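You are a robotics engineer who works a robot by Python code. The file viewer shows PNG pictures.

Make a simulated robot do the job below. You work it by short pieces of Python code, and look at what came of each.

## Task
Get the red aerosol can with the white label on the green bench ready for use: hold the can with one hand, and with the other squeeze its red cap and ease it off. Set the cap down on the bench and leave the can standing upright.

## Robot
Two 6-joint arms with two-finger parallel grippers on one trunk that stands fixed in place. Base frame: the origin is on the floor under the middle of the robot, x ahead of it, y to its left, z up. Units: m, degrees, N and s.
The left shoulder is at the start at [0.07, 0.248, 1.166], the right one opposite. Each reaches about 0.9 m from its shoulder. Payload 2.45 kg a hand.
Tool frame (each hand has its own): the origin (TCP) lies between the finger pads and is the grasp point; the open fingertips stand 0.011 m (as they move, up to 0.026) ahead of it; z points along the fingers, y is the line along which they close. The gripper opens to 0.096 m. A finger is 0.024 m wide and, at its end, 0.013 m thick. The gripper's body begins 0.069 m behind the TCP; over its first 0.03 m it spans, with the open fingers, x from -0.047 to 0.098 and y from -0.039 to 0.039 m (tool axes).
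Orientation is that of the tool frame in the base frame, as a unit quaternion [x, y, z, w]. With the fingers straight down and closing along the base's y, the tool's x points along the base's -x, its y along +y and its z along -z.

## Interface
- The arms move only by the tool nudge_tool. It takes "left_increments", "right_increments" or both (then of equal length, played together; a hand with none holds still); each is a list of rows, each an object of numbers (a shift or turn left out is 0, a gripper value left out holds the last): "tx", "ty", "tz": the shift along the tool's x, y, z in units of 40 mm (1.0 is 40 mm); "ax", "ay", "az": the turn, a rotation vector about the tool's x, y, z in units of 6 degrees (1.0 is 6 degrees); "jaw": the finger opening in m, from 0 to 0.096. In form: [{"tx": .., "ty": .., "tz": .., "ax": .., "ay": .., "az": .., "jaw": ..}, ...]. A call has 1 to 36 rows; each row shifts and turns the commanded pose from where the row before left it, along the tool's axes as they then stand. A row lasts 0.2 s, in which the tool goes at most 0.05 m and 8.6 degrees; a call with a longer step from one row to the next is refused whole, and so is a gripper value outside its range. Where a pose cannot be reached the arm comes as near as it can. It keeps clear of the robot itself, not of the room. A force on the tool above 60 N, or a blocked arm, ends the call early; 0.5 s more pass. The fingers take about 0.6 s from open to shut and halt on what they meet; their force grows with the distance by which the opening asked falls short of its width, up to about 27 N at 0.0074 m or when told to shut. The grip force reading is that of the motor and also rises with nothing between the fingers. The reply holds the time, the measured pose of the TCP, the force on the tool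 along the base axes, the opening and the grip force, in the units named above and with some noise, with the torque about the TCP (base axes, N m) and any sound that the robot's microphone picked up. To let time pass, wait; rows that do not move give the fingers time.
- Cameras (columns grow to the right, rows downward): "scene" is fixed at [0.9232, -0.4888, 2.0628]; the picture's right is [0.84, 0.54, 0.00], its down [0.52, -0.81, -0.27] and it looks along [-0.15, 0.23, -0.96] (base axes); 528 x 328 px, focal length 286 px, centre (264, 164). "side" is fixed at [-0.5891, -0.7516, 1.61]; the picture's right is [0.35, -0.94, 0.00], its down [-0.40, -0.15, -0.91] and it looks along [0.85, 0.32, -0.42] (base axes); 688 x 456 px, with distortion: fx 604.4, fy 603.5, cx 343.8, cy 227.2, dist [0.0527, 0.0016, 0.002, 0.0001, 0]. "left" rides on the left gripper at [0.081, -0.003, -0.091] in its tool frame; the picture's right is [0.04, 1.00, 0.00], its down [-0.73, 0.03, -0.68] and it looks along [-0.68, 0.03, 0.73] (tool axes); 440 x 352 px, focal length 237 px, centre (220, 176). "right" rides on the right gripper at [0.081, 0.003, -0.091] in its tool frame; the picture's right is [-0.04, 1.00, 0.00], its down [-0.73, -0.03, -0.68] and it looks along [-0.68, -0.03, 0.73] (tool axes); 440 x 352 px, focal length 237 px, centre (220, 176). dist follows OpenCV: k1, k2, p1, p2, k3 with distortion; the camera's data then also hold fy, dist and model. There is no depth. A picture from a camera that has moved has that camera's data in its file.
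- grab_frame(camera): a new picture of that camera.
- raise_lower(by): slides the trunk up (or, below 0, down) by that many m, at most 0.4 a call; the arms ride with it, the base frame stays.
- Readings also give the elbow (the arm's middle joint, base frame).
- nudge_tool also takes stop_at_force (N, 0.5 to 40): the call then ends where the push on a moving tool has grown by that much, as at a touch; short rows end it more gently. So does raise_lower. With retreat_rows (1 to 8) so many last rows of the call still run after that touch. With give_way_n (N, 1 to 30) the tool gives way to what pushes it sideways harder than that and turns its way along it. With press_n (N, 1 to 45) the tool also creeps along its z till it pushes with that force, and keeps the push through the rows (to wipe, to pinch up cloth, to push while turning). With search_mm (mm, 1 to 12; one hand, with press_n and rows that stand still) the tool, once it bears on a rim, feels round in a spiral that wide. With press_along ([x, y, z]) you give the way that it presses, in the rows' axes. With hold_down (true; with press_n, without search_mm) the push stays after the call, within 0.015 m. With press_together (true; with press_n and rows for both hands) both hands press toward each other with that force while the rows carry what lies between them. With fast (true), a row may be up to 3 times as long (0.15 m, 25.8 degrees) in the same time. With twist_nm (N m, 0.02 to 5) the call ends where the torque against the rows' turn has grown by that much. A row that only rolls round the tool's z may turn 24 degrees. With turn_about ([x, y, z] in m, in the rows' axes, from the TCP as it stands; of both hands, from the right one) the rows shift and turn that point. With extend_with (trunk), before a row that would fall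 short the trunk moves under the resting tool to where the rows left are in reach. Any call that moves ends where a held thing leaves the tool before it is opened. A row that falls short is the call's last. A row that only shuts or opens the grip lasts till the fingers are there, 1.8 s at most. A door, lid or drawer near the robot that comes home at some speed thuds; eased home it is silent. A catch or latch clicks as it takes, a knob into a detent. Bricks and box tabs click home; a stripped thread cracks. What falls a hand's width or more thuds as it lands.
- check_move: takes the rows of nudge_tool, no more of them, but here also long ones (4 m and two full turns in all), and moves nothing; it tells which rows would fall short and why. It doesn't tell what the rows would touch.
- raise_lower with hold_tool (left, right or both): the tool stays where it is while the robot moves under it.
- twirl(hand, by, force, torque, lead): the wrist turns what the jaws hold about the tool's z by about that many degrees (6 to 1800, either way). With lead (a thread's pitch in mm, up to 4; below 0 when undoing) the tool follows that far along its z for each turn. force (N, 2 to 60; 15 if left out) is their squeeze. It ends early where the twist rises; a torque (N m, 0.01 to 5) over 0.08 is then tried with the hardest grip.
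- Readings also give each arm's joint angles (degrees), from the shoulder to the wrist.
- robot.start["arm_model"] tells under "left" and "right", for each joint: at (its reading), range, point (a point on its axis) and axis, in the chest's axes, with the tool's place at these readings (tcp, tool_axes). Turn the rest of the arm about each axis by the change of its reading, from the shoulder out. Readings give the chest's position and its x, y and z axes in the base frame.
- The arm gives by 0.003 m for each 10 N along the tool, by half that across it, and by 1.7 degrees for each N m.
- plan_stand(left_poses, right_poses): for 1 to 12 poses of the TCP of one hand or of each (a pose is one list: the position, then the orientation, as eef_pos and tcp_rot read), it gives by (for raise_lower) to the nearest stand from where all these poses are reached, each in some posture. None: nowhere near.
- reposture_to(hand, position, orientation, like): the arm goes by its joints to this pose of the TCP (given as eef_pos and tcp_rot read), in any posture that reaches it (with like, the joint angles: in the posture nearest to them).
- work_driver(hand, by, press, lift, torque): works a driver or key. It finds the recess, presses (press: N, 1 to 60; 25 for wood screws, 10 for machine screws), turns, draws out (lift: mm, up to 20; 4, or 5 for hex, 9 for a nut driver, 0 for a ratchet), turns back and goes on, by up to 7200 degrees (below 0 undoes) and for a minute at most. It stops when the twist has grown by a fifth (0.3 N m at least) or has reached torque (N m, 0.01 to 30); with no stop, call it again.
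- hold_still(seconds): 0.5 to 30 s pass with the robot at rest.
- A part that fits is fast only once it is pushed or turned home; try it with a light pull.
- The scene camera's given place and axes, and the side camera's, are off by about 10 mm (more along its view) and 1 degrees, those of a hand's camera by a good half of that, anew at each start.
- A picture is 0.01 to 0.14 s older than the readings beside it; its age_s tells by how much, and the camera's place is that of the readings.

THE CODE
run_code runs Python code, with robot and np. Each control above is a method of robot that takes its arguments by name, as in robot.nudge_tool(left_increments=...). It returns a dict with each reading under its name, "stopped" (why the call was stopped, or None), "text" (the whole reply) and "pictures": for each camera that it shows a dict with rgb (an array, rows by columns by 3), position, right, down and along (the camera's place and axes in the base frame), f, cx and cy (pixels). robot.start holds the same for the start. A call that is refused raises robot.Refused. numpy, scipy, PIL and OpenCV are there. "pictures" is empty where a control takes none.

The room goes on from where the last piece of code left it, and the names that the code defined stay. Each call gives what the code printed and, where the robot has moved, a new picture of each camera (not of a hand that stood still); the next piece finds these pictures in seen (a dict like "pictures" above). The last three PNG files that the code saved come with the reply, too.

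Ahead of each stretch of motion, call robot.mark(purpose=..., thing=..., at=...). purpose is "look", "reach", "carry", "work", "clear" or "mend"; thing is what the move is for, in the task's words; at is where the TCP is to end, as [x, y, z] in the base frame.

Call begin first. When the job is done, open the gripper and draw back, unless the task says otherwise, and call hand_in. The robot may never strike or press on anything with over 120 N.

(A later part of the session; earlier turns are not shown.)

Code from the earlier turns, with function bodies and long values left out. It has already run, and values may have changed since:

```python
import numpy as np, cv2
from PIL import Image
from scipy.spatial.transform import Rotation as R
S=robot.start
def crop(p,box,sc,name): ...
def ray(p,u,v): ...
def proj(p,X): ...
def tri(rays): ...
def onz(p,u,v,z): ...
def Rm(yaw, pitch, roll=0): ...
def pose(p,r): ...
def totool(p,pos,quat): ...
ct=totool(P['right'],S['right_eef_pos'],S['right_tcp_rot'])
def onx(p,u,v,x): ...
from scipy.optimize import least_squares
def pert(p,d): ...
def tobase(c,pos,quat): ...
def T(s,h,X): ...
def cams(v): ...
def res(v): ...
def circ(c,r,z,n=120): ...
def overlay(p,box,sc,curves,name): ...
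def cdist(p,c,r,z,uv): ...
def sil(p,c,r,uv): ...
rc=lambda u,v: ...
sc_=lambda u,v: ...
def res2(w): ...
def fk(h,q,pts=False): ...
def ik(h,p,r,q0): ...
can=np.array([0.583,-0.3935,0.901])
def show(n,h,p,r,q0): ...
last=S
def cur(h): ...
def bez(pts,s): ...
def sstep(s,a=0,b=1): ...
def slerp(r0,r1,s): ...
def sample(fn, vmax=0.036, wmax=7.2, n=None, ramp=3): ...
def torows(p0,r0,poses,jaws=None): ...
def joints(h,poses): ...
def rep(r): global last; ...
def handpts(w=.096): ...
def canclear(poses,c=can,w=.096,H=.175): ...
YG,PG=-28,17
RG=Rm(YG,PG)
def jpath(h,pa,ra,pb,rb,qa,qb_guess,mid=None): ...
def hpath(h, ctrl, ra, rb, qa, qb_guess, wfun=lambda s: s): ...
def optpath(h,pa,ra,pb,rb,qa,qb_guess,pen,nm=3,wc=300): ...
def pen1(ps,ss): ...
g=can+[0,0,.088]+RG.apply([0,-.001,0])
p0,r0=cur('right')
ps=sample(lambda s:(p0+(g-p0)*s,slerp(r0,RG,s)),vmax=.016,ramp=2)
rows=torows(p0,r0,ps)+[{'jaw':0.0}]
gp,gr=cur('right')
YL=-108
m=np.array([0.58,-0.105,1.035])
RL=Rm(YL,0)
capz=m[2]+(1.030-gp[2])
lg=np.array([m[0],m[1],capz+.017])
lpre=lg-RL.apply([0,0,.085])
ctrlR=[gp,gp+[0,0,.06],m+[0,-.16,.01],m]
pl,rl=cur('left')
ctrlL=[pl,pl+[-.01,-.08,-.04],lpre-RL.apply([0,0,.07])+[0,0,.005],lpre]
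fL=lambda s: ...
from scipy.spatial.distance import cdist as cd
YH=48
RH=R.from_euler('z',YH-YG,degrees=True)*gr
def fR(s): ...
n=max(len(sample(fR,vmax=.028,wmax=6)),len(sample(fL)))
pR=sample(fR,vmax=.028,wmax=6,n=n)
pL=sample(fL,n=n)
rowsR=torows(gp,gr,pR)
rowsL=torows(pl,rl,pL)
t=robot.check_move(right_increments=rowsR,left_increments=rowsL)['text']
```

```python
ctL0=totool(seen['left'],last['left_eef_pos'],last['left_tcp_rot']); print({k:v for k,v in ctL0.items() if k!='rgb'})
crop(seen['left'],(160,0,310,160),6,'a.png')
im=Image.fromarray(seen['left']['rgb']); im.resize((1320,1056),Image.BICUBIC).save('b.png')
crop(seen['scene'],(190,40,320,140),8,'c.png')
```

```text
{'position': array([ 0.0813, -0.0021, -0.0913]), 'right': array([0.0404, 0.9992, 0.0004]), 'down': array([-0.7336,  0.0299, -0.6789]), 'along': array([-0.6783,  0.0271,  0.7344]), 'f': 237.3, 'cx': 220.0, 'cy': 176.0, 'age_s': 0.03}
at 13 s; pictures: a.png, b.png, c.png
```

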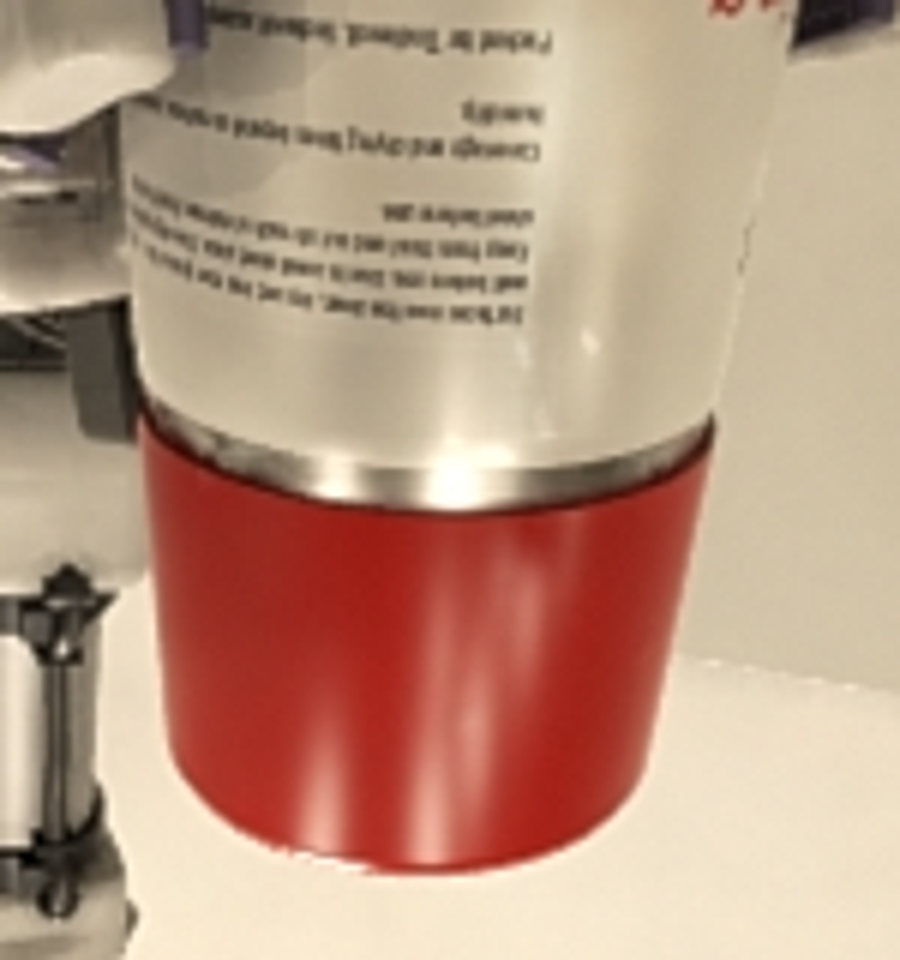

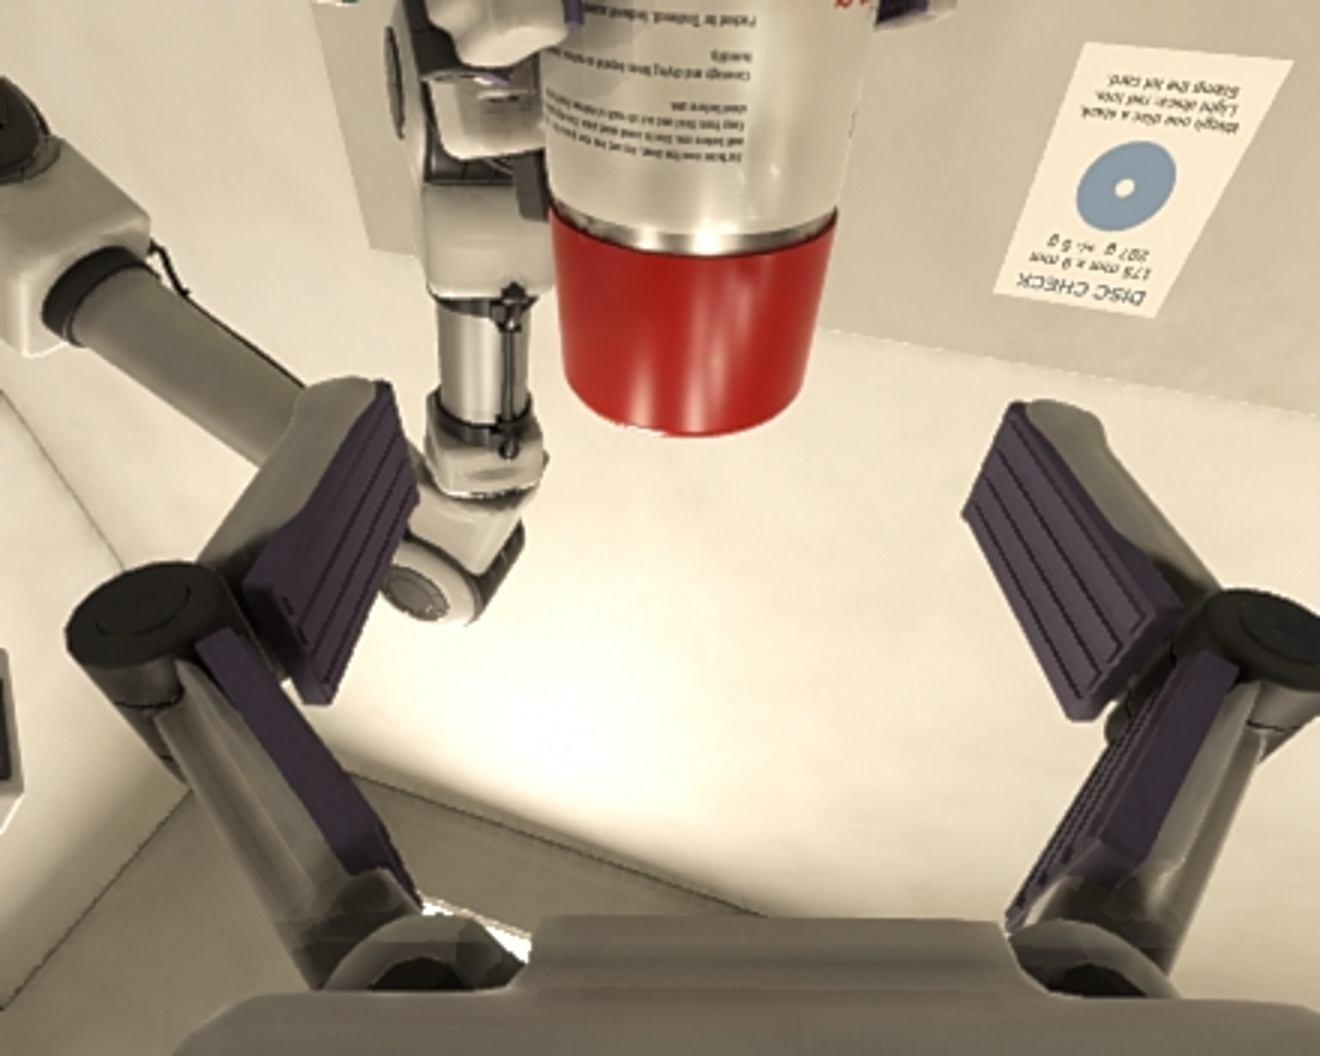

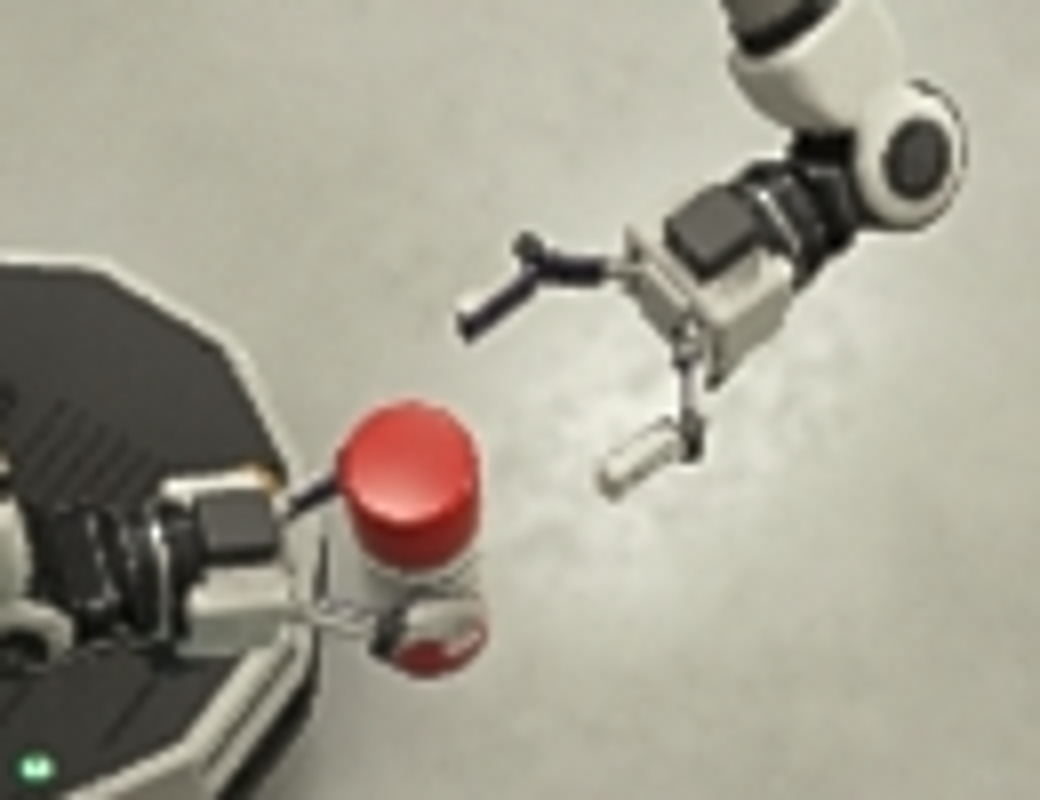

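```python
fR_=[((401,445),(962,427)),((438,540),(931,527)),((362,730),(1020,718)),((208,655),(1187,637)),((510,897),(873,892))]
fL_=[((386,381),(1010,404)),((420,500),(962,513)),((330,703),(1070,720)),((142,607),(1283,632)),((541,916),(998,922))]
X0=np.array([[.011,.048,.011],[-.011,.048,.011],[-.011,.048,-.031],[.014,.057,-.037],[.025,.018,-.069]])
SG=np.array([[.001,.0005,.001],[.001,.0005,.001],[.001,.0005,.004],[.003,.004,.004],[.01,.01,.002]])
ct0=dict(ct);ct0['position']=np.array([.081,.003,-.091]);ctL0['position']=np.array([.081,-.003,-.091])
preP=([0.5301,-0.3644,1.0073],[0.194,0.78,-0.145,0.577])
hp,hr=cur('right'); lp,lr=cur('left')
Rd=hr*gr.inv()   # can's motion since the grasp
def backcam(c):
    q=dict(c); q['position']=Rd.inv().apply(c['position']-hp)+gp
    for k in('right','down','along'): q[k]=Rd.inv().apply(c[k])
    return q
pc=lambda u,v:(140+u/4,v/4); lc=lambda u,v:(160+u/6,v/6)
def res3(v):
    cr=pert(ct0,v[:6]);cl=pert(ctL0,v[6:12]);X=v[12:27].reshape(5,3);c=v[27:29];r,z0,z1,z2=v[29:33];o=[]
    for cam,F in((cr,fR_),(cl,fL_)):
        for x,(a,b) in zip(X,F):
            o+=list((proj(cam,x*[1,-1,1])[0]-np.array(a)/3)/1.2)+list((proj(cam,x)[0]-np.array(b)/3)/1.2)
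    o+=list(((X-X0)/SG).ravel())
    sg=np.r_[[.005]*3,[np.radians(.5)]*3]; o+=list(v[:6]/sg)+list(v[6:12]/sg)
    c0=tobase(cr,S['right_eef_pos'],S['right_tcp_rot']);c1=tobase(cr,*preP);c2=backcam(tobase(cl,lp,lr.as_quat()))
    for uv in[(131,440),(150,510),(200,575),(280,628),(380,648)]: o.append(cdist(c0,c,r-.0015,z2-.0005,rc(*uv)))
    for uv in[(330,258),(400,266),(470,302),(530,365),(558,430)]: o.append(cdist(c0,c,r,z1,rc(*uv)))
    for uv in[(540,111),(600,125),(660,175),(688,240)]: o.append(cdist(c0,c,r,z0+.002,rc(*uv)))
    for uv in[(220,327),(400,197),(520,543),(620,393)]: o.append(sil(c0,c,r,rc(*uv)))
    for uv in[(104,10),(132,280),(172,650),(537,10),(523,270),(503,650)]: o.append(sil(c1,c,r,pc(*uv)))
    for uv in[(230,731),(340,750),(450,724)]: o.append(cdist(c1,c,r,z1,pc(*uv)))
    for uv in[(240,922),(340,948),(440,923)]: o.append(cdist(c1,c,r-.0015,z2-.0005,pc(*uv)))
    for uv in[(122,150),(135,370),(785,50),(722,380)]: o.append(sil(c2,c,r,lc(*uv)))
    for uv in[(230,480),(440,518),(640,490)]: o.append(cdist(c2,c,r,z1,lc(*uv)))
    for uv in[(240,830),(420,875),(580,838)]: o.append(cdist(c2,c,r-.0015,z2-.0005,lc(*uv)))
    o.append((r-.0328)/.0005); o.append(gr.inv().apply(np.r_[c,gp[2]]-gp)[1]/.001)
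    return np.array(o)
v0=np.r_[np.zeros(12),X0.ravel(),.583,-.394,.033,.901,1.03,1.075]
f=least_squares(lambda d:res3(v0+d*1e-3),np.ones(len(v0))*1e-2,diff_step=1e-2,loss='soft_l1'); v=v0+f.x*1e-3
print(f.cost,v[:12].reshape(2,6),v[12:27].reshape(5,3),v[27:]);print(np.round(f.fun,1))
cRt=pert(ct0,v[:6]);cLt=pert(ctL0,v[6:12]);canfit=v[27:33].copy()
capbot=Rd.apply(np.r_[canfit[:2],canfit[4]]-gp)+hp; print('cap lower edge now',capbot,'in left tool',lr.inv().apply(capbot-lp),'axis',Rd.apply([0,0,1]))
```

```text
10.854336345098291 [[ 0.0019 -0.0028 -0.0002  0.0054  0.0013  0.0007]
 [-0.0102 -0.0059  0.0057 -0.0015 -0.0001  0.0028]] [[ 0.0112  0.0485  0.0103]
 [-0.0117  0.048   0.01  ]
 [-0.0099  0.0485 -0.0333]
 [ 0.0141  0.0592 -0.0377]
 [ 0.0222  0.0146 -0.069 ]] [ 0.5834 -0.395   0.0322  0.9009  1.0304  1.0746]
[ 0.5 -0.4  0.3 -0.1  0.  -0.2  0.2 -0.   0.5 -0.2 -0.2  0.1 -0.8  0.3 -0.4 -0.2  0.2 -0.2 -0.1  0.2  0.5  0.6 -0.2 -0.3 -0.2 -0.5 -0.6  0.  -0.1  0.5 -0.2 -0.1  0.3 -0.3  0.   0.2 -0.1  0.   0.1
 -0.1  0.2  1.  -0.7 -0.7  0.  -1.   1.1  1.  -0.6  0.   0.5 -0.2 -0.3 -0.3  0.   0.4 -0.6 -0.   0.6  0.2  0.1 -2.  -1.2  1.1 -0.2 -0.   0.3  0.   0.2  0.5  0.5  0.2  0.5  0.5  0.5  0.4  0.6  0.2
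 -0.1 -0.   0.  -0.7 -0.2  0.2  0.1 -0.6 -0.3 -0.1 -0.4 -0.5 -0.4  0.5 -0.6  0.8 -0.  -0.2  0.2 -0.3  0.2 -0.2 -0.2 -0.2 -0.7 -0.1  0.4  0.2  0.5 -1.3  0.4]
cap lower edge now [ 0.5809 -0.1041  1.0772] in left tool [0.0164 0.0008 0.083 ] axis [ 0.0049 -0.0004  1.    ]
at 13 s; pictures: none, as the robot has not moved
```

```python
lg=capbot+[0,0,.017]-RL.apply([0,0,.001])
ps=sample(lambda s:(lp+(lg-lp)*s,slerp(lr,RL,s)),vmax=.018,ramp=2)
rows=torows(lp,lr,ps)+[{'jaw':0.0}]
robot.mark(purpose="reach",thing="red cap",at=list(map(float,lg)))
rep(robot.nudge_tool(left_increments=rows)); print(lg)
```

```text
time: 15.8
left_eef_pos: [0.5818, -0.1012, 1.0943]
left_tcp_rot: [0.574, 0.412, -0.574, 0.414]
left_wrist_force: [2.3, -1.2, 0.4]
left_moment: [-0.03, -0.09, 0.0]
left_width: 0.0653
left_grasp_force: 26.4
left_joint angles: [116.4, -17.6, 0.0, 71.2, 93.6, -97.3, -136.2]
left_elbow: [0.4038, 0.1336, 1.2978]
right_eef_pos: [0.5804, -0.1051, 1.0354]
right_tcp_rot: [-0.324, 0.735, 0.245, 0.543]
right_wrist_force: [-2.0, -0.2, -4.0]
right_moment: [0.02, -0.06, 0.0]
right_width: 0.0647
right_grasp_force: 26.4
right_joint angles: [133.2, 0.8, 0.0, 124.5, -50.8, 67.3, 6.9]
right_elbow: [0.3656, -0.2527, 1.3987]
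left joints allow a turn about the tool's z of: [30.0, -300.0]
trunk travel left (down, up): [-0.65, 0.19]
chest position: [0.0057, -0.0005, 1.1654]
chest axes: [[1.0, 0.0, -0.0047], [0.0, 1.0, 0.0008], [0.0047, -0.0008, 1.0]]
[ 0.5812 -0.1031  1.0942]
at 16 s; pictures: scene, left, side
```

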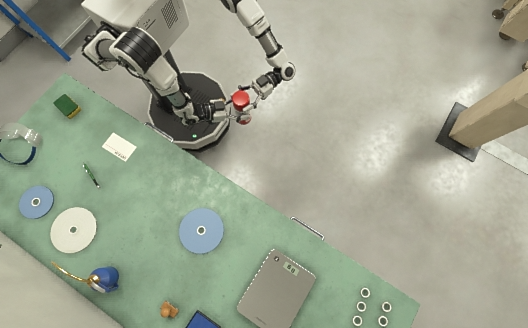

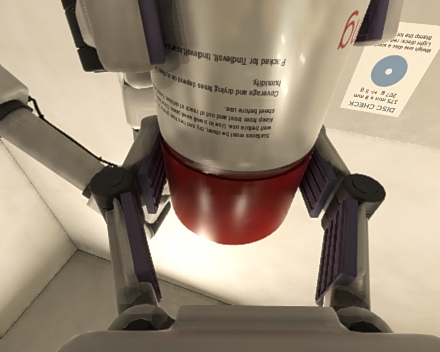

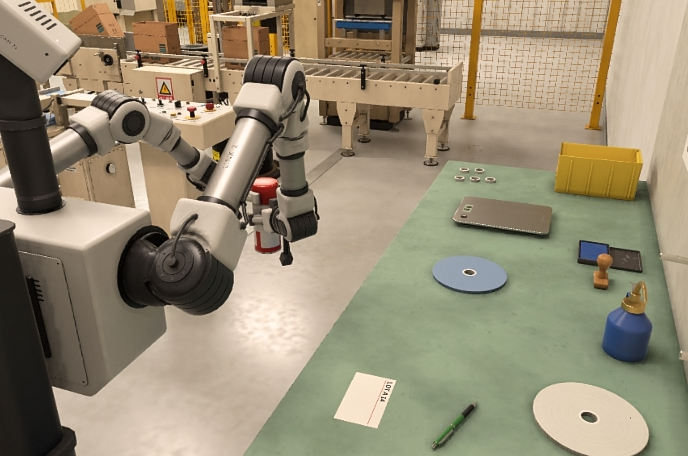

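```python
lp,lr=cur('left'); lhold=(lp.copy(),lr)
up=Rd.apply([0,0,1])
ps=[(lp+up*d,lr) for d in np.cumsum([.001]+[.0015]*10)]
robot.mark(purpose="work",thing="red cap",at=list(map(float,lp+up*.055)))
rep(robot.nudge_tool(left_increments=torows(lp,lr,ps),stop_at_force=30))
```

```text
time: 18.5
left_eef_pos: [0.5817, -0.1024, 1.1097]
left_tcp_rot: [-0.573, -0.415, 0.573, -0.415]
left_wrist_force: [-0.2, 0.3, 0.1]
left_moment: [0.02, 0.01, 0.02]
left_width: 0.0653
left_grasp_force: 26.5
left_joint angles: [118.3, -17.9, 0.0, 71.6, 94.2, -97.6, -134.7]
left_elbow: [0.4001, 0.136, 1.3089]
right_eef_pos: [0.5807, -0.1051, 1.0355]
right_tcp_rot: [-0.323, 0.735, 0.244, 0.543]
right_wrist_force: [0.4, 0.3, -3.1]
right_moment: [0.02, 0.01, 0.01]
right_width: 0.0647
right_grasp_force: 26.6
right_joint angles: [133.3, 0.8, 0.0, 124.4, -50.8, 67.1, 7.0]
right_elbow: [0.3665, -0.2546, 1.4027]
left joints allow a turn about the tool's z of: [30.0, -300.0]
trunk travel left (down, up): [-0.65, 0.19]
chest position: [0.0056, -0.0005, 1.1655]
chest axes: [[1.0, 0.0, -0.0047], [0.0, 1.0, 0.0008], [0.0047, -0.0008, 1.0]]
heard: pop
at 18 s; pictures: scene, left, side
```

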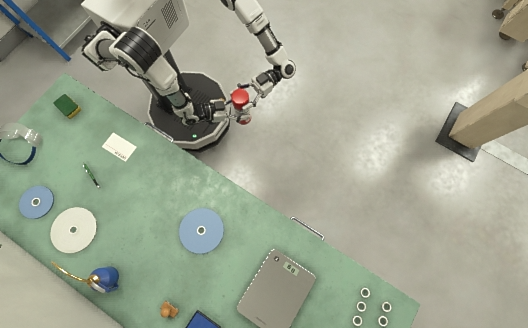

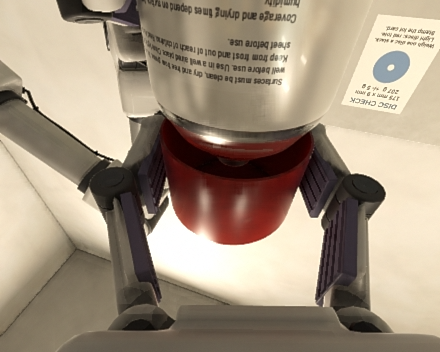

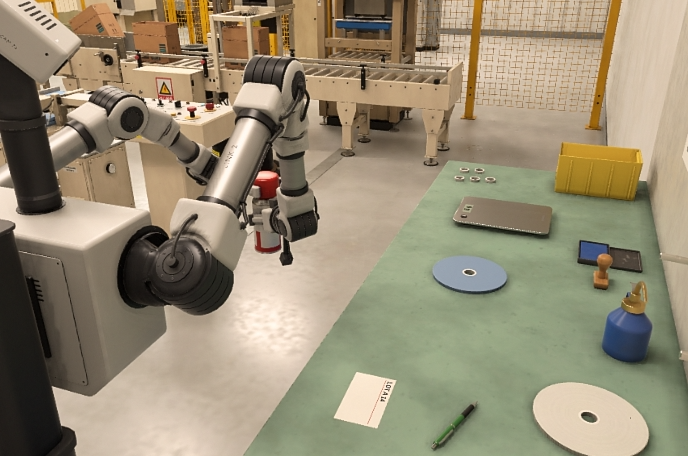

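```python
lp,lr=cur('left')
tgt=lp+up*.041
ps=sample(lambda s:(lp+(tgt-lp)*s,lr),vmax=.011,ramp=2)
rep(robot.nudge_tool(left_increments=torows(lp,lr,ps)))
pr=robot.grab_frame(camera='right')['pictures']['right']
Image.fromarray(pr['rgb']).resize((880,704),Image.BICUBIC).save('a.png')
crop(robot.grab_frame(camera='side')['pictures']['side'],(220,140,330,270),7,'b.png')
```

```text
time: 20.0
left_eef_pos: [0.5816, -0.1039, 1.1501]
left_tcp_rot: [0.574, 0.415, -0.572, 0.415]
left_wrist_force: [0.0, -0.7, 0.2]
left_moment: [0.04, -0.02, 0.0]
left_width: 0.0653
left_grasp_force: 26.7
left_joint angles: [122.8, -18.1, 0.0, 72.5, 95.3, -98.5, -131.2]
left_elbow: [0.3865, 0.1308, 1.3344]
right_eef_pos: [0.5807, -0.1051, 1.0354]
right_tcp_rot: [-0.323, 0.735, 0.244, 0.543]
right_wrist_force: [-0.5, -0.3, -2.7]
right_moment: [0.02, -0.02, 0.01]
right_width: 0.0647
right_grasp_force: 26.5
right_joint angles: [133.2, 0.8, 0.0, 124.4, -50.8, 67.1, 7.0]
right_elbow: [0.3642, -0.251, 1.3986]
left joints allow a turn about the tool's z of: [40.0, -300.0]
trunk travel left (down, up): [-0.65, 0.19]
chest position: [0.0056, -0.0005, 1.1654]
chest axes: [[1.0, 0.0, -0.0046], [0.0, 1.0, 0.0008], [0.0046, -0.0008, 1.0]]
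at 20 s; pictures: scene, left, side, a.png, b.png
```

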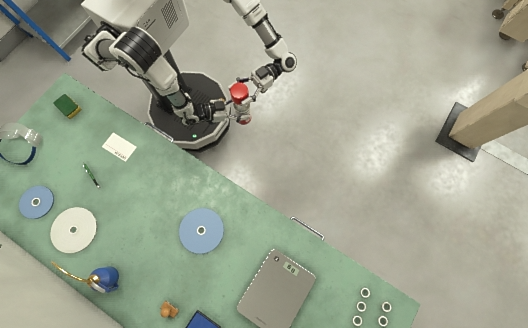

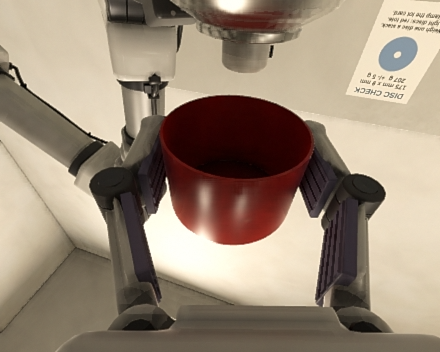

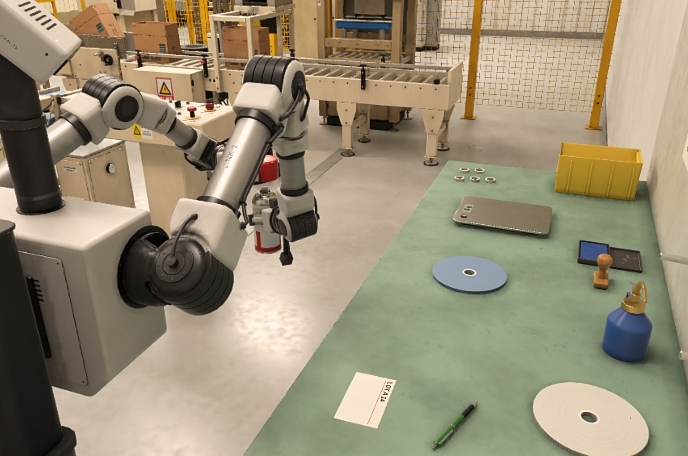

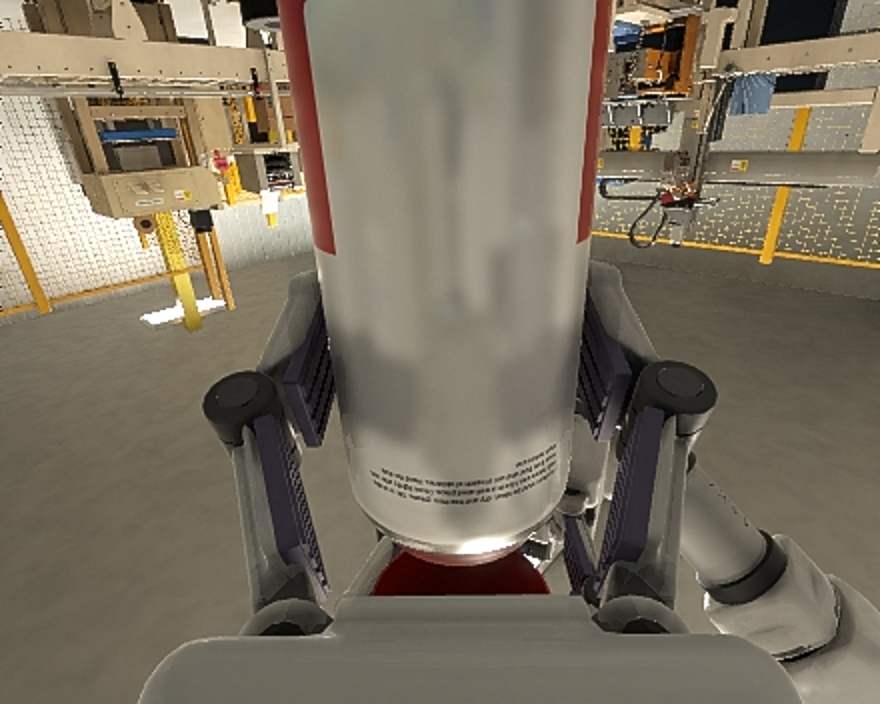

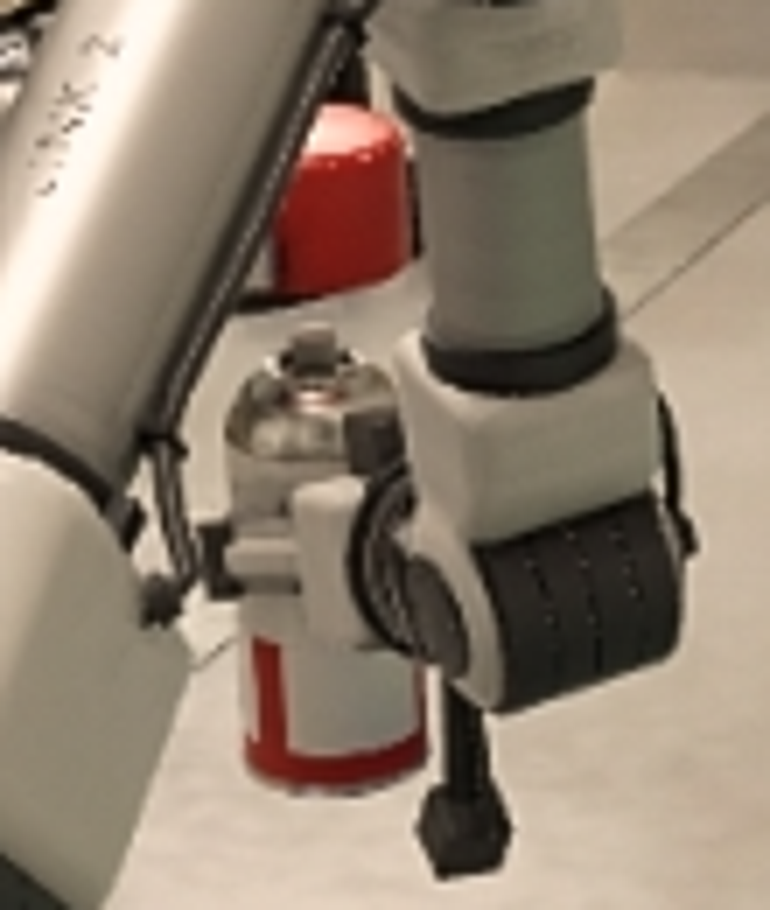

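```python
hp,hr=cur('right')
end=gp+[0,-.004,.006]
ctrlB=[hp,hp+[0,-.16,0],end+[0,0,.06],end]
def fB(s):
    p=bez(ctrlB,s); return p,slerp(hr,gr,(p[1]-hp[1])/(end[1]-hp[1]))
pB=sample(fB,vmax=.028,wmax=6,ramp=4)
rows=torows(hp,hr,pB)
t=robot.check_move(right_increments=rows)['text'];print(t,len(rows)); assert 'every row' in t
robot.mark(purpose="carry",thing="red aerosol can",at=list(map(float,end-[0,0,.006])))
r=robot.nudge_tool(right_increments=rows); last=r
print(r['stopped'],r['right_eef_pos'],r['right_tcp_rot'],r['right_wrist_force'])
if r['stopped'] is None:
    p,rr=cur('right')
    ps=[(p-np.array([0,0,d]),rr) for d in np.arange(1,7)*.0017]
    rep(robot.nudge_tool(right_increments=torows(p,rr,ps),stop_at_force=3))
print(gp,gr.as_quat())
```

```text
every row is in reach 18
None [0.5844, -0.4003, 0.9936] [0.192, 0.778, -0.142, 0.581] [-0.8, -0.1, -2.6]
time: 25.6
left_eef_pos: [0.5817, -0.1043, 1.1497]
left_tcp_rot: [0.574, 0.413, -0.574, 0.413]
left_wrist_force: [0.1, -0.1, -0.9]
left_moment: [-0.01, -0.02, 0.02]
left_width: 0.0653
left_grasp_force: 26.6
left_joint angles: [122.7, -18.1, 0.0, 72.5, 95.3, -98.6, -131.2]
left_elbow: [0.3842, 0.1334, 1.3344]
right_eef_pos: [0.5834, -0.4002, 0.9887]
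right_tcp_rot: [0.192, 0.778, -0.142, 0.581]
right_wrist_force: [0.0, 0.2, -2.4]
right_moment: [-0.02, 0.02, -0.02]
right_width: 0.0647
right_grasp_force: 26.6
right_joint angles: [127.1, 16.8, 0.0, 128.8, 16.5, 79.1, -9.0]
right_elbow: [0.3758, -0.3574, 1.3572]
right joints allow a turn about the tool's z of: [180.0, -160.0]
trunk travel left (down, up): [-0.65, 0.19]
chest position: [0.0056, -0.0016, 1.1649]
chest axes: [[1.0, 0.0, -0.0046], [0.0, 1.0, 0.0015], [0.0046, -0.0015, 1.0]]
stopped in row 5 (right hand): the force on the tool changed by as much as was asked; the commanded pose now lies on the row's line, as far along as the tool got
[ 0.5828 -0.3952  0.9886] [ 0.194  0.779 -0.142  0.579]
at 26 s; pictures: scene, right, side
```

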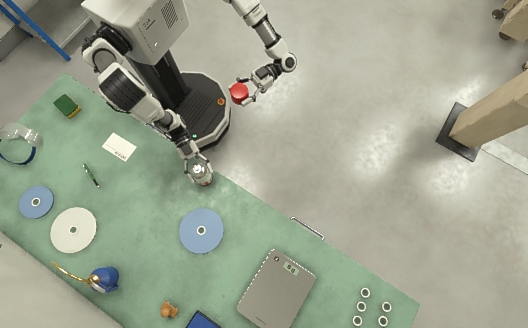

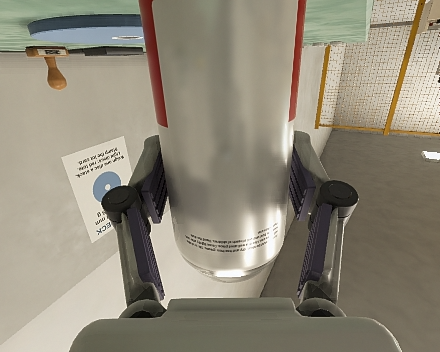

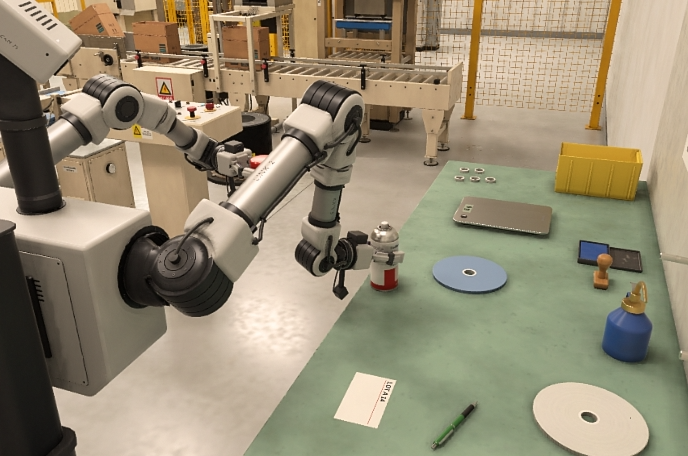

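```python
p0,r0=cur('right'); lp,lr=cur('left')
can2=np.r_[p0[:2],.901]
capT=lhold[1].inv().apply(capbot-lhold[0]); cap=lp+lr.apply(capT); print('cap rim',cap,capT)
RT=Rm(-18,90); take=cap+[0,0,.0445]; pretake=take+[0,0,.04]
Lpts=np.r_[lr.apply(handpts(.065))+lp,circ(cap,.033,cap[2]+.044,17),circ(cap,.033,cap[2]+.02,17),circ(cap,.033,cap[2],17),circ(cap,.015,cap[2]+.044,7)]
back=p0-r0.apply([0,0,.042])
def lclear(ps,w=.096): return np.array([cd(r.apply(handpts(w))+p,Lpts).min() for p,r in ps])
def pen2(ps,ss):
    c=canclear(ps,can2); l=lclear(ps)
    t0=(ps[1][0]-ps[0][0]); t0/=np.linalg.norm(t0); t1=(ps[-1][0]-ps[-2][0]); t1/=np.linalg.norm(t1)
    return np.r_[np.maximum(np.minimum(.02+ss*.12,.033)-c[:,0],0),np.maximum(.025-c[:,1],0),np.maximum(np.minimum(.026+(1-ss)*.1,.04)-l,0),(t0+r0.apply([0,0,1]))*.002,(t1-[0,0,-1])*.0015]
fn2,c2=optpath('right',back,r0,pretake,RT,last['right_joint angles'],[150,-16,0,76,15,-73,22],pen2,nm=4,wc=1000)
def fall(s):
    if s<.15: return p0+(back-p0)*s/.15,r0
    return fn2((s-.15)/.85)
path2=sample(fall,wmax=6.5,vmax=.034)
print(len(path2));print(np.c_[joints('right',path2).round(0),np.array([p for p,r in path2]).round(3),canclear(path2,can2).round(3),lclear(path2).round(3)])
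rows2=torows(p0,r0,path2)
print(robot.check_move(right_increments=rows2)['text'])
print('at take',lclear([(take,RT)],.086),cd(RT.apply(handpts(.086))+take,lr.apply(handpts(.065))+lp).min())
```

```text
cap rim [ 0.5808 -0.1071  1.1326] [0.0171 0.     0.003 ]
19
[[127.     16.      0.    129.     17.     79.     -9.      0.576  -0.397   0.991   0.015   0.015   0.197]
 [128.     15.      0.    132.     18.     81.     -7.      0.562  -0.389   0.996   0.016   0.019   0.195]
 [130.     13.      0.    136.     19.     82.     -5.      0.545  -0.377   1.002   0.022   0.028   0.192]
 [135.     11.      0.    140.     20.     74.     -3.      0.533  -0.356   1.009   0.026   0.045   0.181]
 [140.      8.      0.    141.     20.     64.     -0.      0.525  -0.335   1.017   0.033   0.063   0.162]
 [145.      5.      0.    140.     19.     52.      3.      0.528  -0.314   1.027   0.037   0.084   0.138]
 [149.      3.      0.    136.     18.     39.      6.      0.543  -0.293   1.042   0.033   0.109   0.111]
 [152.      1.      0.    130.     16.     26.      8.      0.564  -0.276   1.06    0.034   0.128   0.086]
 [154.      1.      0.    124.     15.     13.     10.      0.586  -0.263   1.081   0.043   0.148   0.062]
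 [155.      1.      0.    117.     15.      1.     12.      0.606  -0.252   1.106   0.057   0.17    0.054]
 [155.      1.      0.    109.     14.    -12.     14.      0.621  -0.241   1.133   0.08    0.197   0.044]
 [156.      0.      0.    101.     15.    -25.     16.      0.629  -0.227   1.162   0.107   0.225   0.04 ]
 [155.     -1.      0.     94.     15.    -38.     18.      0.629  -0.207   1.189   0.138   0.254   0.041]
 [155.     -4.      0.     87.     16.    -50.     20.      0.622  -0.183   1.209   0.168   0.278   0.042]
 [154.     -8.      0.     82.     16.    -60.     21.      0.612  -0.159   1.219   0.193   0.293   0.041]
 [153.    -11.      0.     78.     16.    -67.     22.      0.6    -0.136   1.222   0.213   0.301   0.04 ]
 [152.    -14.      0.     75.     15.    -72.     22.      0.59   -0.121   1.221   0.226   0.304   0.026]
 [151.    -16.      0.     74.     15.    -76.     23.      0.584  -0.112   1.219   0.233   0.305   0.02 ]
 [151.    -16.      0.     73.     15.    -77.     23.      0.581  -0.107   1.217   0.237   0.305   0.018]]
every row is in reach
at take [0.012] 0.019675462026224756
at 26 s; pictures: scene, side
```

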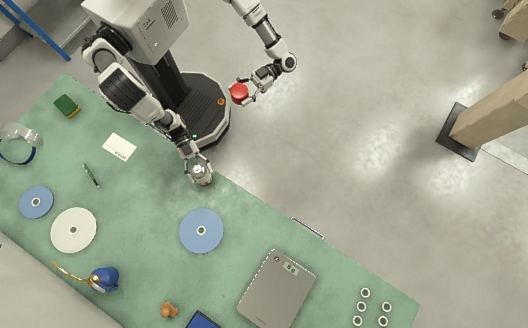

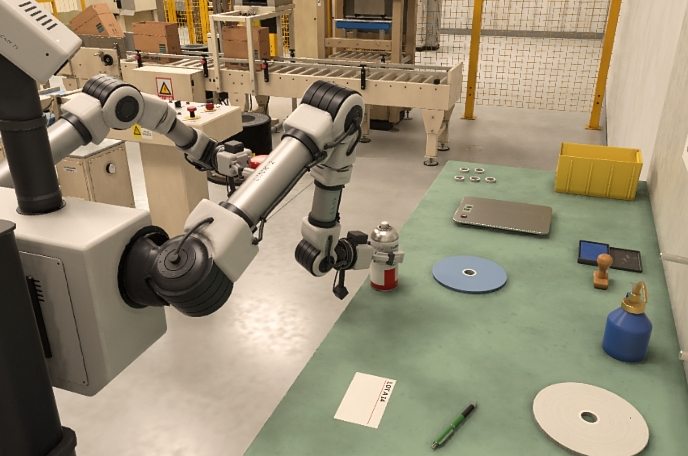

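```python
robot.mark(purpose="clear",thing="red aerosol can",at=list(map(float,back)))
r=robot.nudge_tool(right_increments=[{'jaw':.096}]); last=r
print(r['right_width'],r['right_eef_pos'],r['right_wrist_force'],r['stopped'])
assert r['right_width']>.093
jaws=[None]*len(path2); jaws[10]=.086
rows2=torows(p0,r0,path2,jaws)
robot.mark(purpose="reach",thing="red cap",at=list(map(float,take)))
rep(robot.nudge_tool(right_increments=rows2)); print(pretake,RT.as_quat())
```

```text
0.096 [0.5849, -0.4005, 0.9889] [-0.1, 0.7, 0.3] None
time: 30.5
left_eef_pos: [0.5813, -0.1034, 1.15]
left_tcp_rot: [0.574, 0.414, -0.573, 0.414]
left_wrist_force: [-0.9, -0.3, 0.2]
left_moment: [0.02, -0.01, 0.0]
left_width: 0.0653
left_grasp_force: 27.0
left_joint angles: [122.6, -18.1, 0.0, 72.4, 95.3, -98.5, -131.2]
left_elbow: [0.3854, 0.1299, 1.3332]
right_eef_pos: [0.5828, -0.1079, 1.2174]
right_tcp_rot: [0.158, 0.987, 0.005, 0.004]
right_wrist_force: [0.3, 0.3, -0.7]
right_moment: [-0.02, -0.01, -0.01]
right_width: 0.0859
right_grasp_force: 0.0
right_joint angles: [151.9, -16.5, 0.0, 74.4, 15.4, -76.1, 22.6]
right_elbow: [0.2661, -0.1428, 1.471]
right joints allow a turn about the tool's z of: [150.0, -190.0]
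trunk travel left (down, up): [-0.65, 0.19]
chest position: [0.0048, -0.0009, 1.1658]
chest axes: [[1.0, 0.0, -0.0042], [0.0, 1.0, 0.0003], [0.0042, -0.0003, 1.0]]
[ 0.5808 -0.1071  1.2171] [ 0.1564  0.9877 -0.      0.    ]
at 30 s; pictures: scene, right, left, side
```

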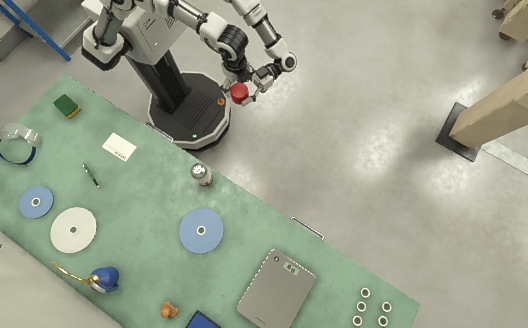

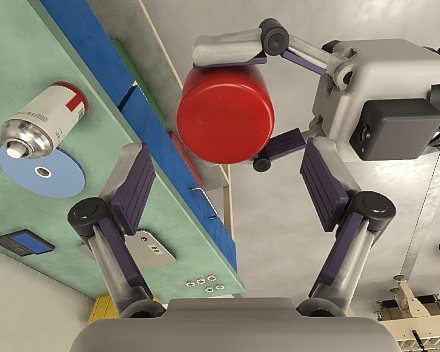

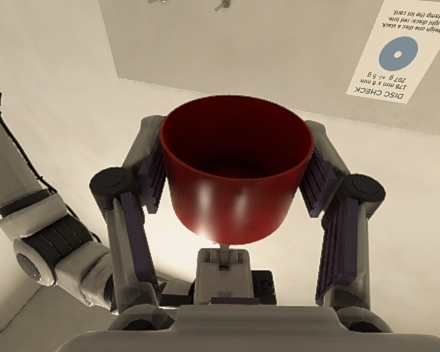

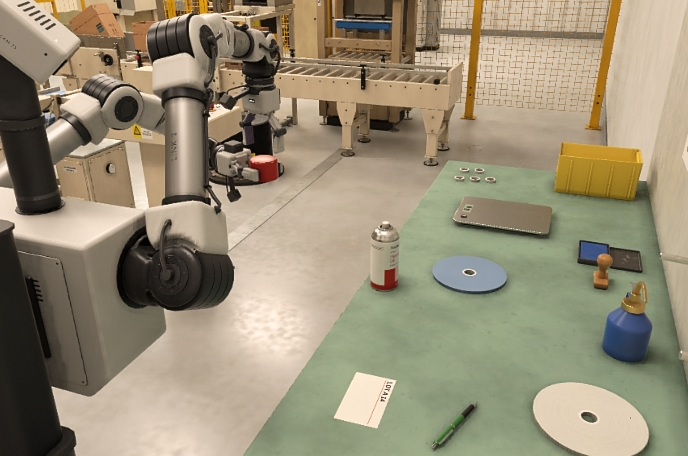

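```python
p0,r0=cur('right'); lp,lr=cur('left'); cap=lp+lr.apply(capT)
cR=tobase(cRt,p0,r0.as_quat()); cR['rgb']=seen['right']['rgb']
def tipbox(sg,w,p,r,z):
    return r.apply(np.array([[-.012,sg*w/2,z],[.012,sg*w/2,z],[.012,sg*(w/2+.013),z],[-.012,sg*(w/2+.013),z],[-.012,sg*w/2,z]]))+p
take=cap+[0,0,.0445]
overlay(cR,(150,0,440,230),4,[circ(cap,.031,cap[2]+.044),circ(cap,.0325,cap[2]),tipbox(1,.086,take,RT,.016),tipbox(-1,.086,take,RT,.016)],'a.png')
print(cap,take)
```

```text
[ 0.5804 -0.1062  1.1329] [ 0.5804 -0.1062  1.1774]
at 30 s; pictures: a.png
```

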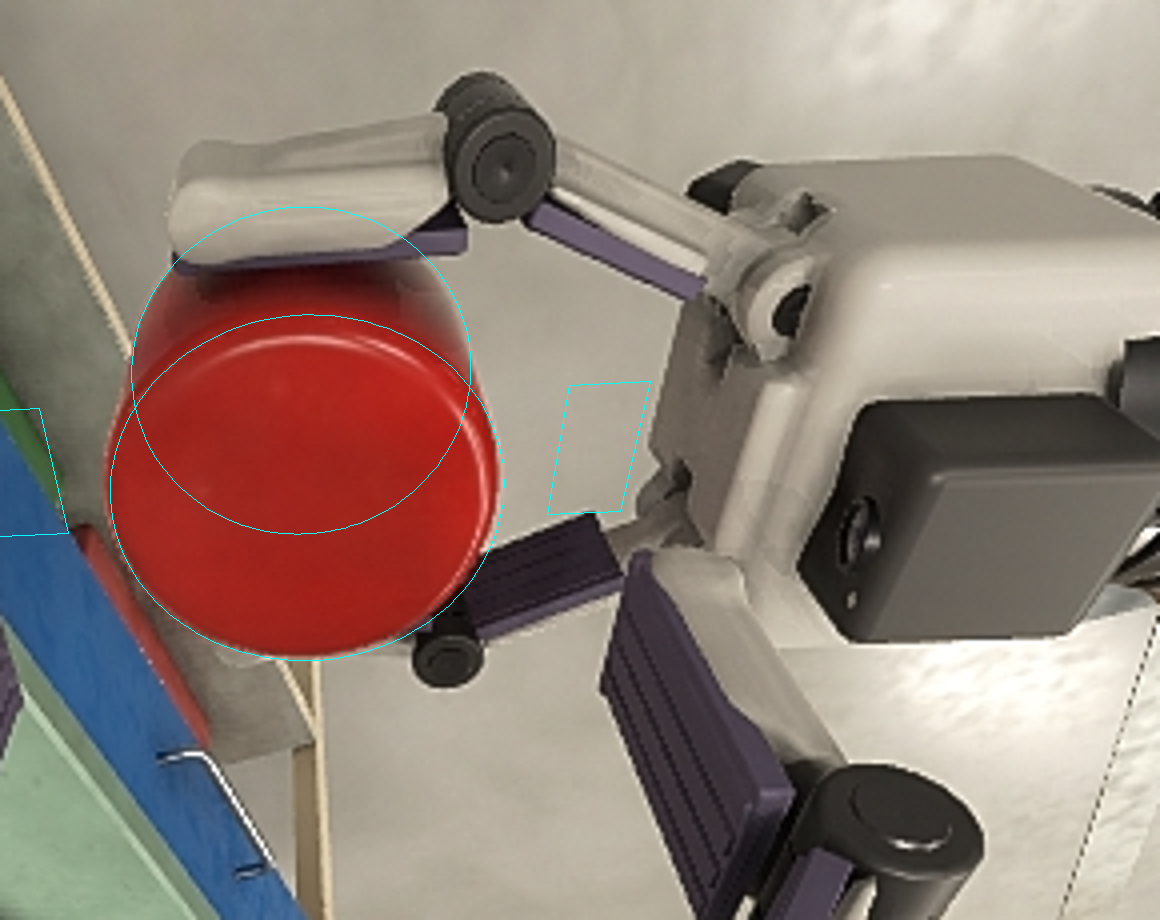

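```python
take=cap+[0,-.0005,.0445]
ps=sample(lambda s:(p0+(take-p0)*s,slerp(r0,RT,s)),vmax=.011,ramp=2)
rep(robot.nudge_tool(right_increments=torows(p0,r0,ps)+[{'jaw':.059}]))
```

```text
time: 31.1
left_eef_pos: [0.5813, -0.1029, 1.1512]
left_tcp_rot: [-0.574, -0.413, 0.574, -0.413]
left_wrist_force: [0.2, -0.3, -0.2]
left_moment: [0.0, 0.02, 0.0]
left_width: 0.0653
left_grasp_force: 27.2
left_joint angles: [122.6, -18.1, 0.0, 72.4, 95.3, -98.5, -131.2]
left_elbow: [0.3866, 0.1313, 1.3302]
right_eef_pos: [0.582, -0.108, 1.2135]
right_tcp_rot: [0.158, 0.987, 0.006, 0.004]
right_wrist_force: [0.8, 0.1, -0.8]
right_moment: [0.01, 0.0, 0.0]
right_width: 0.0859
right_grasp_force: 0.0
right_joint angles: [151.9, -16.6, 0.0, 75.2, 15.6, -75.3, 22.4]
right_elbow: [0.2661, -0.1428, 1.471]
right hand out of reach, approached as far as the arm can: row 2 (row 2: the arm would meet the robot's body; short by 0.006 m and 0.0 degrees)
right joints allow a turn about the tool's z of: [150.0, -190.0]
trunk travel left (down, up): [-0.65, 0.19]
chest position: [0.0049, -0.0008, 1.1658]
chest axes: [[1.0, 0.0, -0.0043], [0.0, 1.0, 0.0002], [0.0043, -0.0002, 1.0]]
at 31 s; pictures: scene, right, left, side
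```

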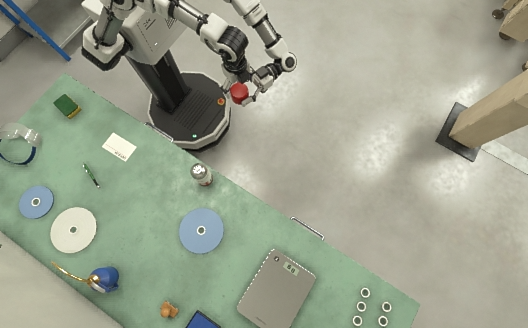

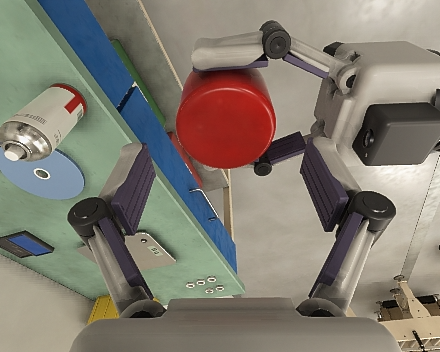

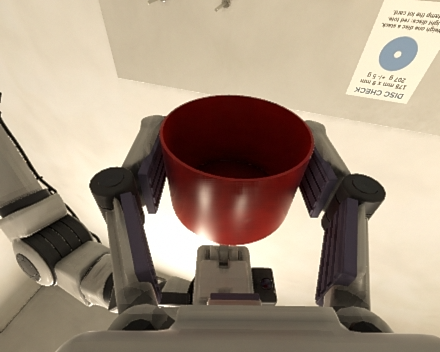

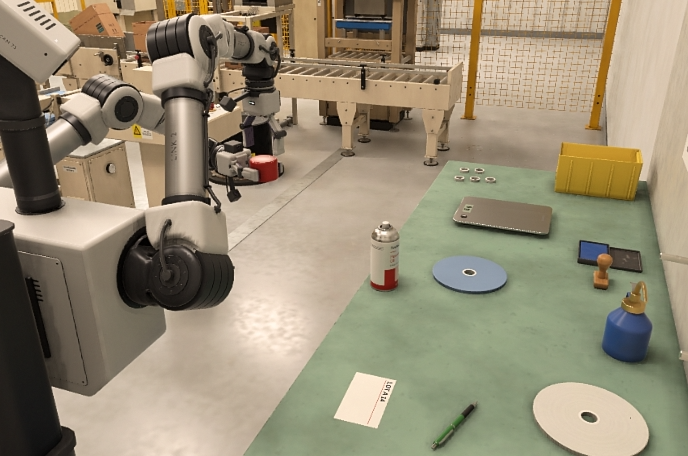

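```python
p0,r0=cur('right'); lp,lr=cur('left'); cap=lp+lr.apply(capT)
def tryp(p,r,jaw=.086,viaup=.045):
    a=p-r.apply([0,0,viaup])
    ps=[(a,r)]+[(a+(p-a)*k/9,r) for k in range(1,10)]
    rows=torows(p0,r0,ps,[jaw]*10)
    try: return robot.check_move(right_increments=rows)['text'].replace('\n',' | ')[:200]
    except Exception as e: return 'REF '+str(e)
take=cap+[0,0,.0445]
for jaw in(.086,.075):
    print('jaw',jaw,tryp(take,RT,jaw))
for yaw in(-108,-78,-63,-48,-33,-3,12,27,42,72):
    print('yaw',yaw,tryp(take,Rm(yaw,90)))
```

```text
jaw 0.086 right hand would fall short: row 1, 2, 3, 4, 5, 6, 7, 8, 9, 10 (row 1: the arm would meet the robot's body; short by 0.011 m and 1.0 degrees; the last pose is in reach with the trunk moved by -0.05 m;
jaw 0.075 right hand would fall short: row 1, 2, 3, 4, 5, 6, 7, 8, 9, 10 (row 1: the arm would meet the robot's body; short by 0.011 m and 1.0 degrees; the last pose is in reach with the trunk moved by -0.05 m;
yaw -108 right hand would fall short: row 1, 2, 3, 4, 5, 6, 7, 8, 9, 10 (row 1: the arm would meet the robot's body; short by 0.01 m and 86.0 degrees; the last pose is in reach with the trunk moved by -0.1 m; 
yaw -78 right hand would fall short: row 1, 2, 3, 4, 5, 6, 7, 8, 9, 10 (row 1: the arm would meet the robot's body; short by 0.01 m and 57.0 degrees; the last pose is in reach with the trunk moved by -0.1 m; 
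yaw -63 right hand would fall short: row 1, 2, 3, 4, 5, 6, 7, 8, 9, 10 (row 1: the arm would meet the robot's body; short by 0.01 m and 43.0 degrees; the last pose is in reach with the trunk moved by -0.1 m; 
yaw -48 right hand would fall short: row 1, 2, 3, 4, 5, 6, 7, 8, 9, 10 (row 1: the arm would meet the robot's body; short by 0.01 m and 28.0 degrees; the last pose is in reach with the trunk moved by -0.1 m; 
yaw -33 right hand would fall short: row 1, 2, 3, 4, 5, 6, 7, 8, 9, 10 (row 1: the arm would meet the robot's body; short by 0.011 m and 14.0 degrees; the last pose is in reach with the trunk moved by -0.1 m;
yaw -3 right hand would fall short: row 1, 2, 3, 4, 5, 6, 7, 8, 9, 10 (row 1: the arm would meet the robot's body; short by 0.01 m and 15.0 degrees; the last pose is in reach with the trunk moved by -0.1 m; 
yaw 12 right hand would fall short: row 1, 2, 3, 4, 5, 6, 7, 8, 9, 10 (row 1: the arm would meet the robot's body; short by 0.009 m and 27.0 degrees; the last pose is in reach with the trunk moved by -0.1 m;
yaw 27 right hand would fall short: row 1, 2, 3, 4, 5, 6, 7, 8, 9, 10 (row 1: the arm would meet the robot's body; short by 0.009 m and 37.0 degrees; the last pose is in reach with the trunk moved by -0.1 m;
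yaw 42 right hand would fall short: row 1, 2, 3, 4, 5, 6, 7, 8, 9, 10 (row 1: the arm would meet the robot's body; short by 0.006 m and 34.0 degrees; the last pose is in reach with the trunk moved by -0.1 m;
yaw 72 right hand would fall short: row 1, 2, 3, 4, 5, 6, 7, 8, 9, 10 (row 1: the arm would meet the robot's body; short by 0.007 m and 59.0 degrees; the last pose is in reach with the trunk moved by -0.1 m;
at 31 s; pictures: scene, side
```

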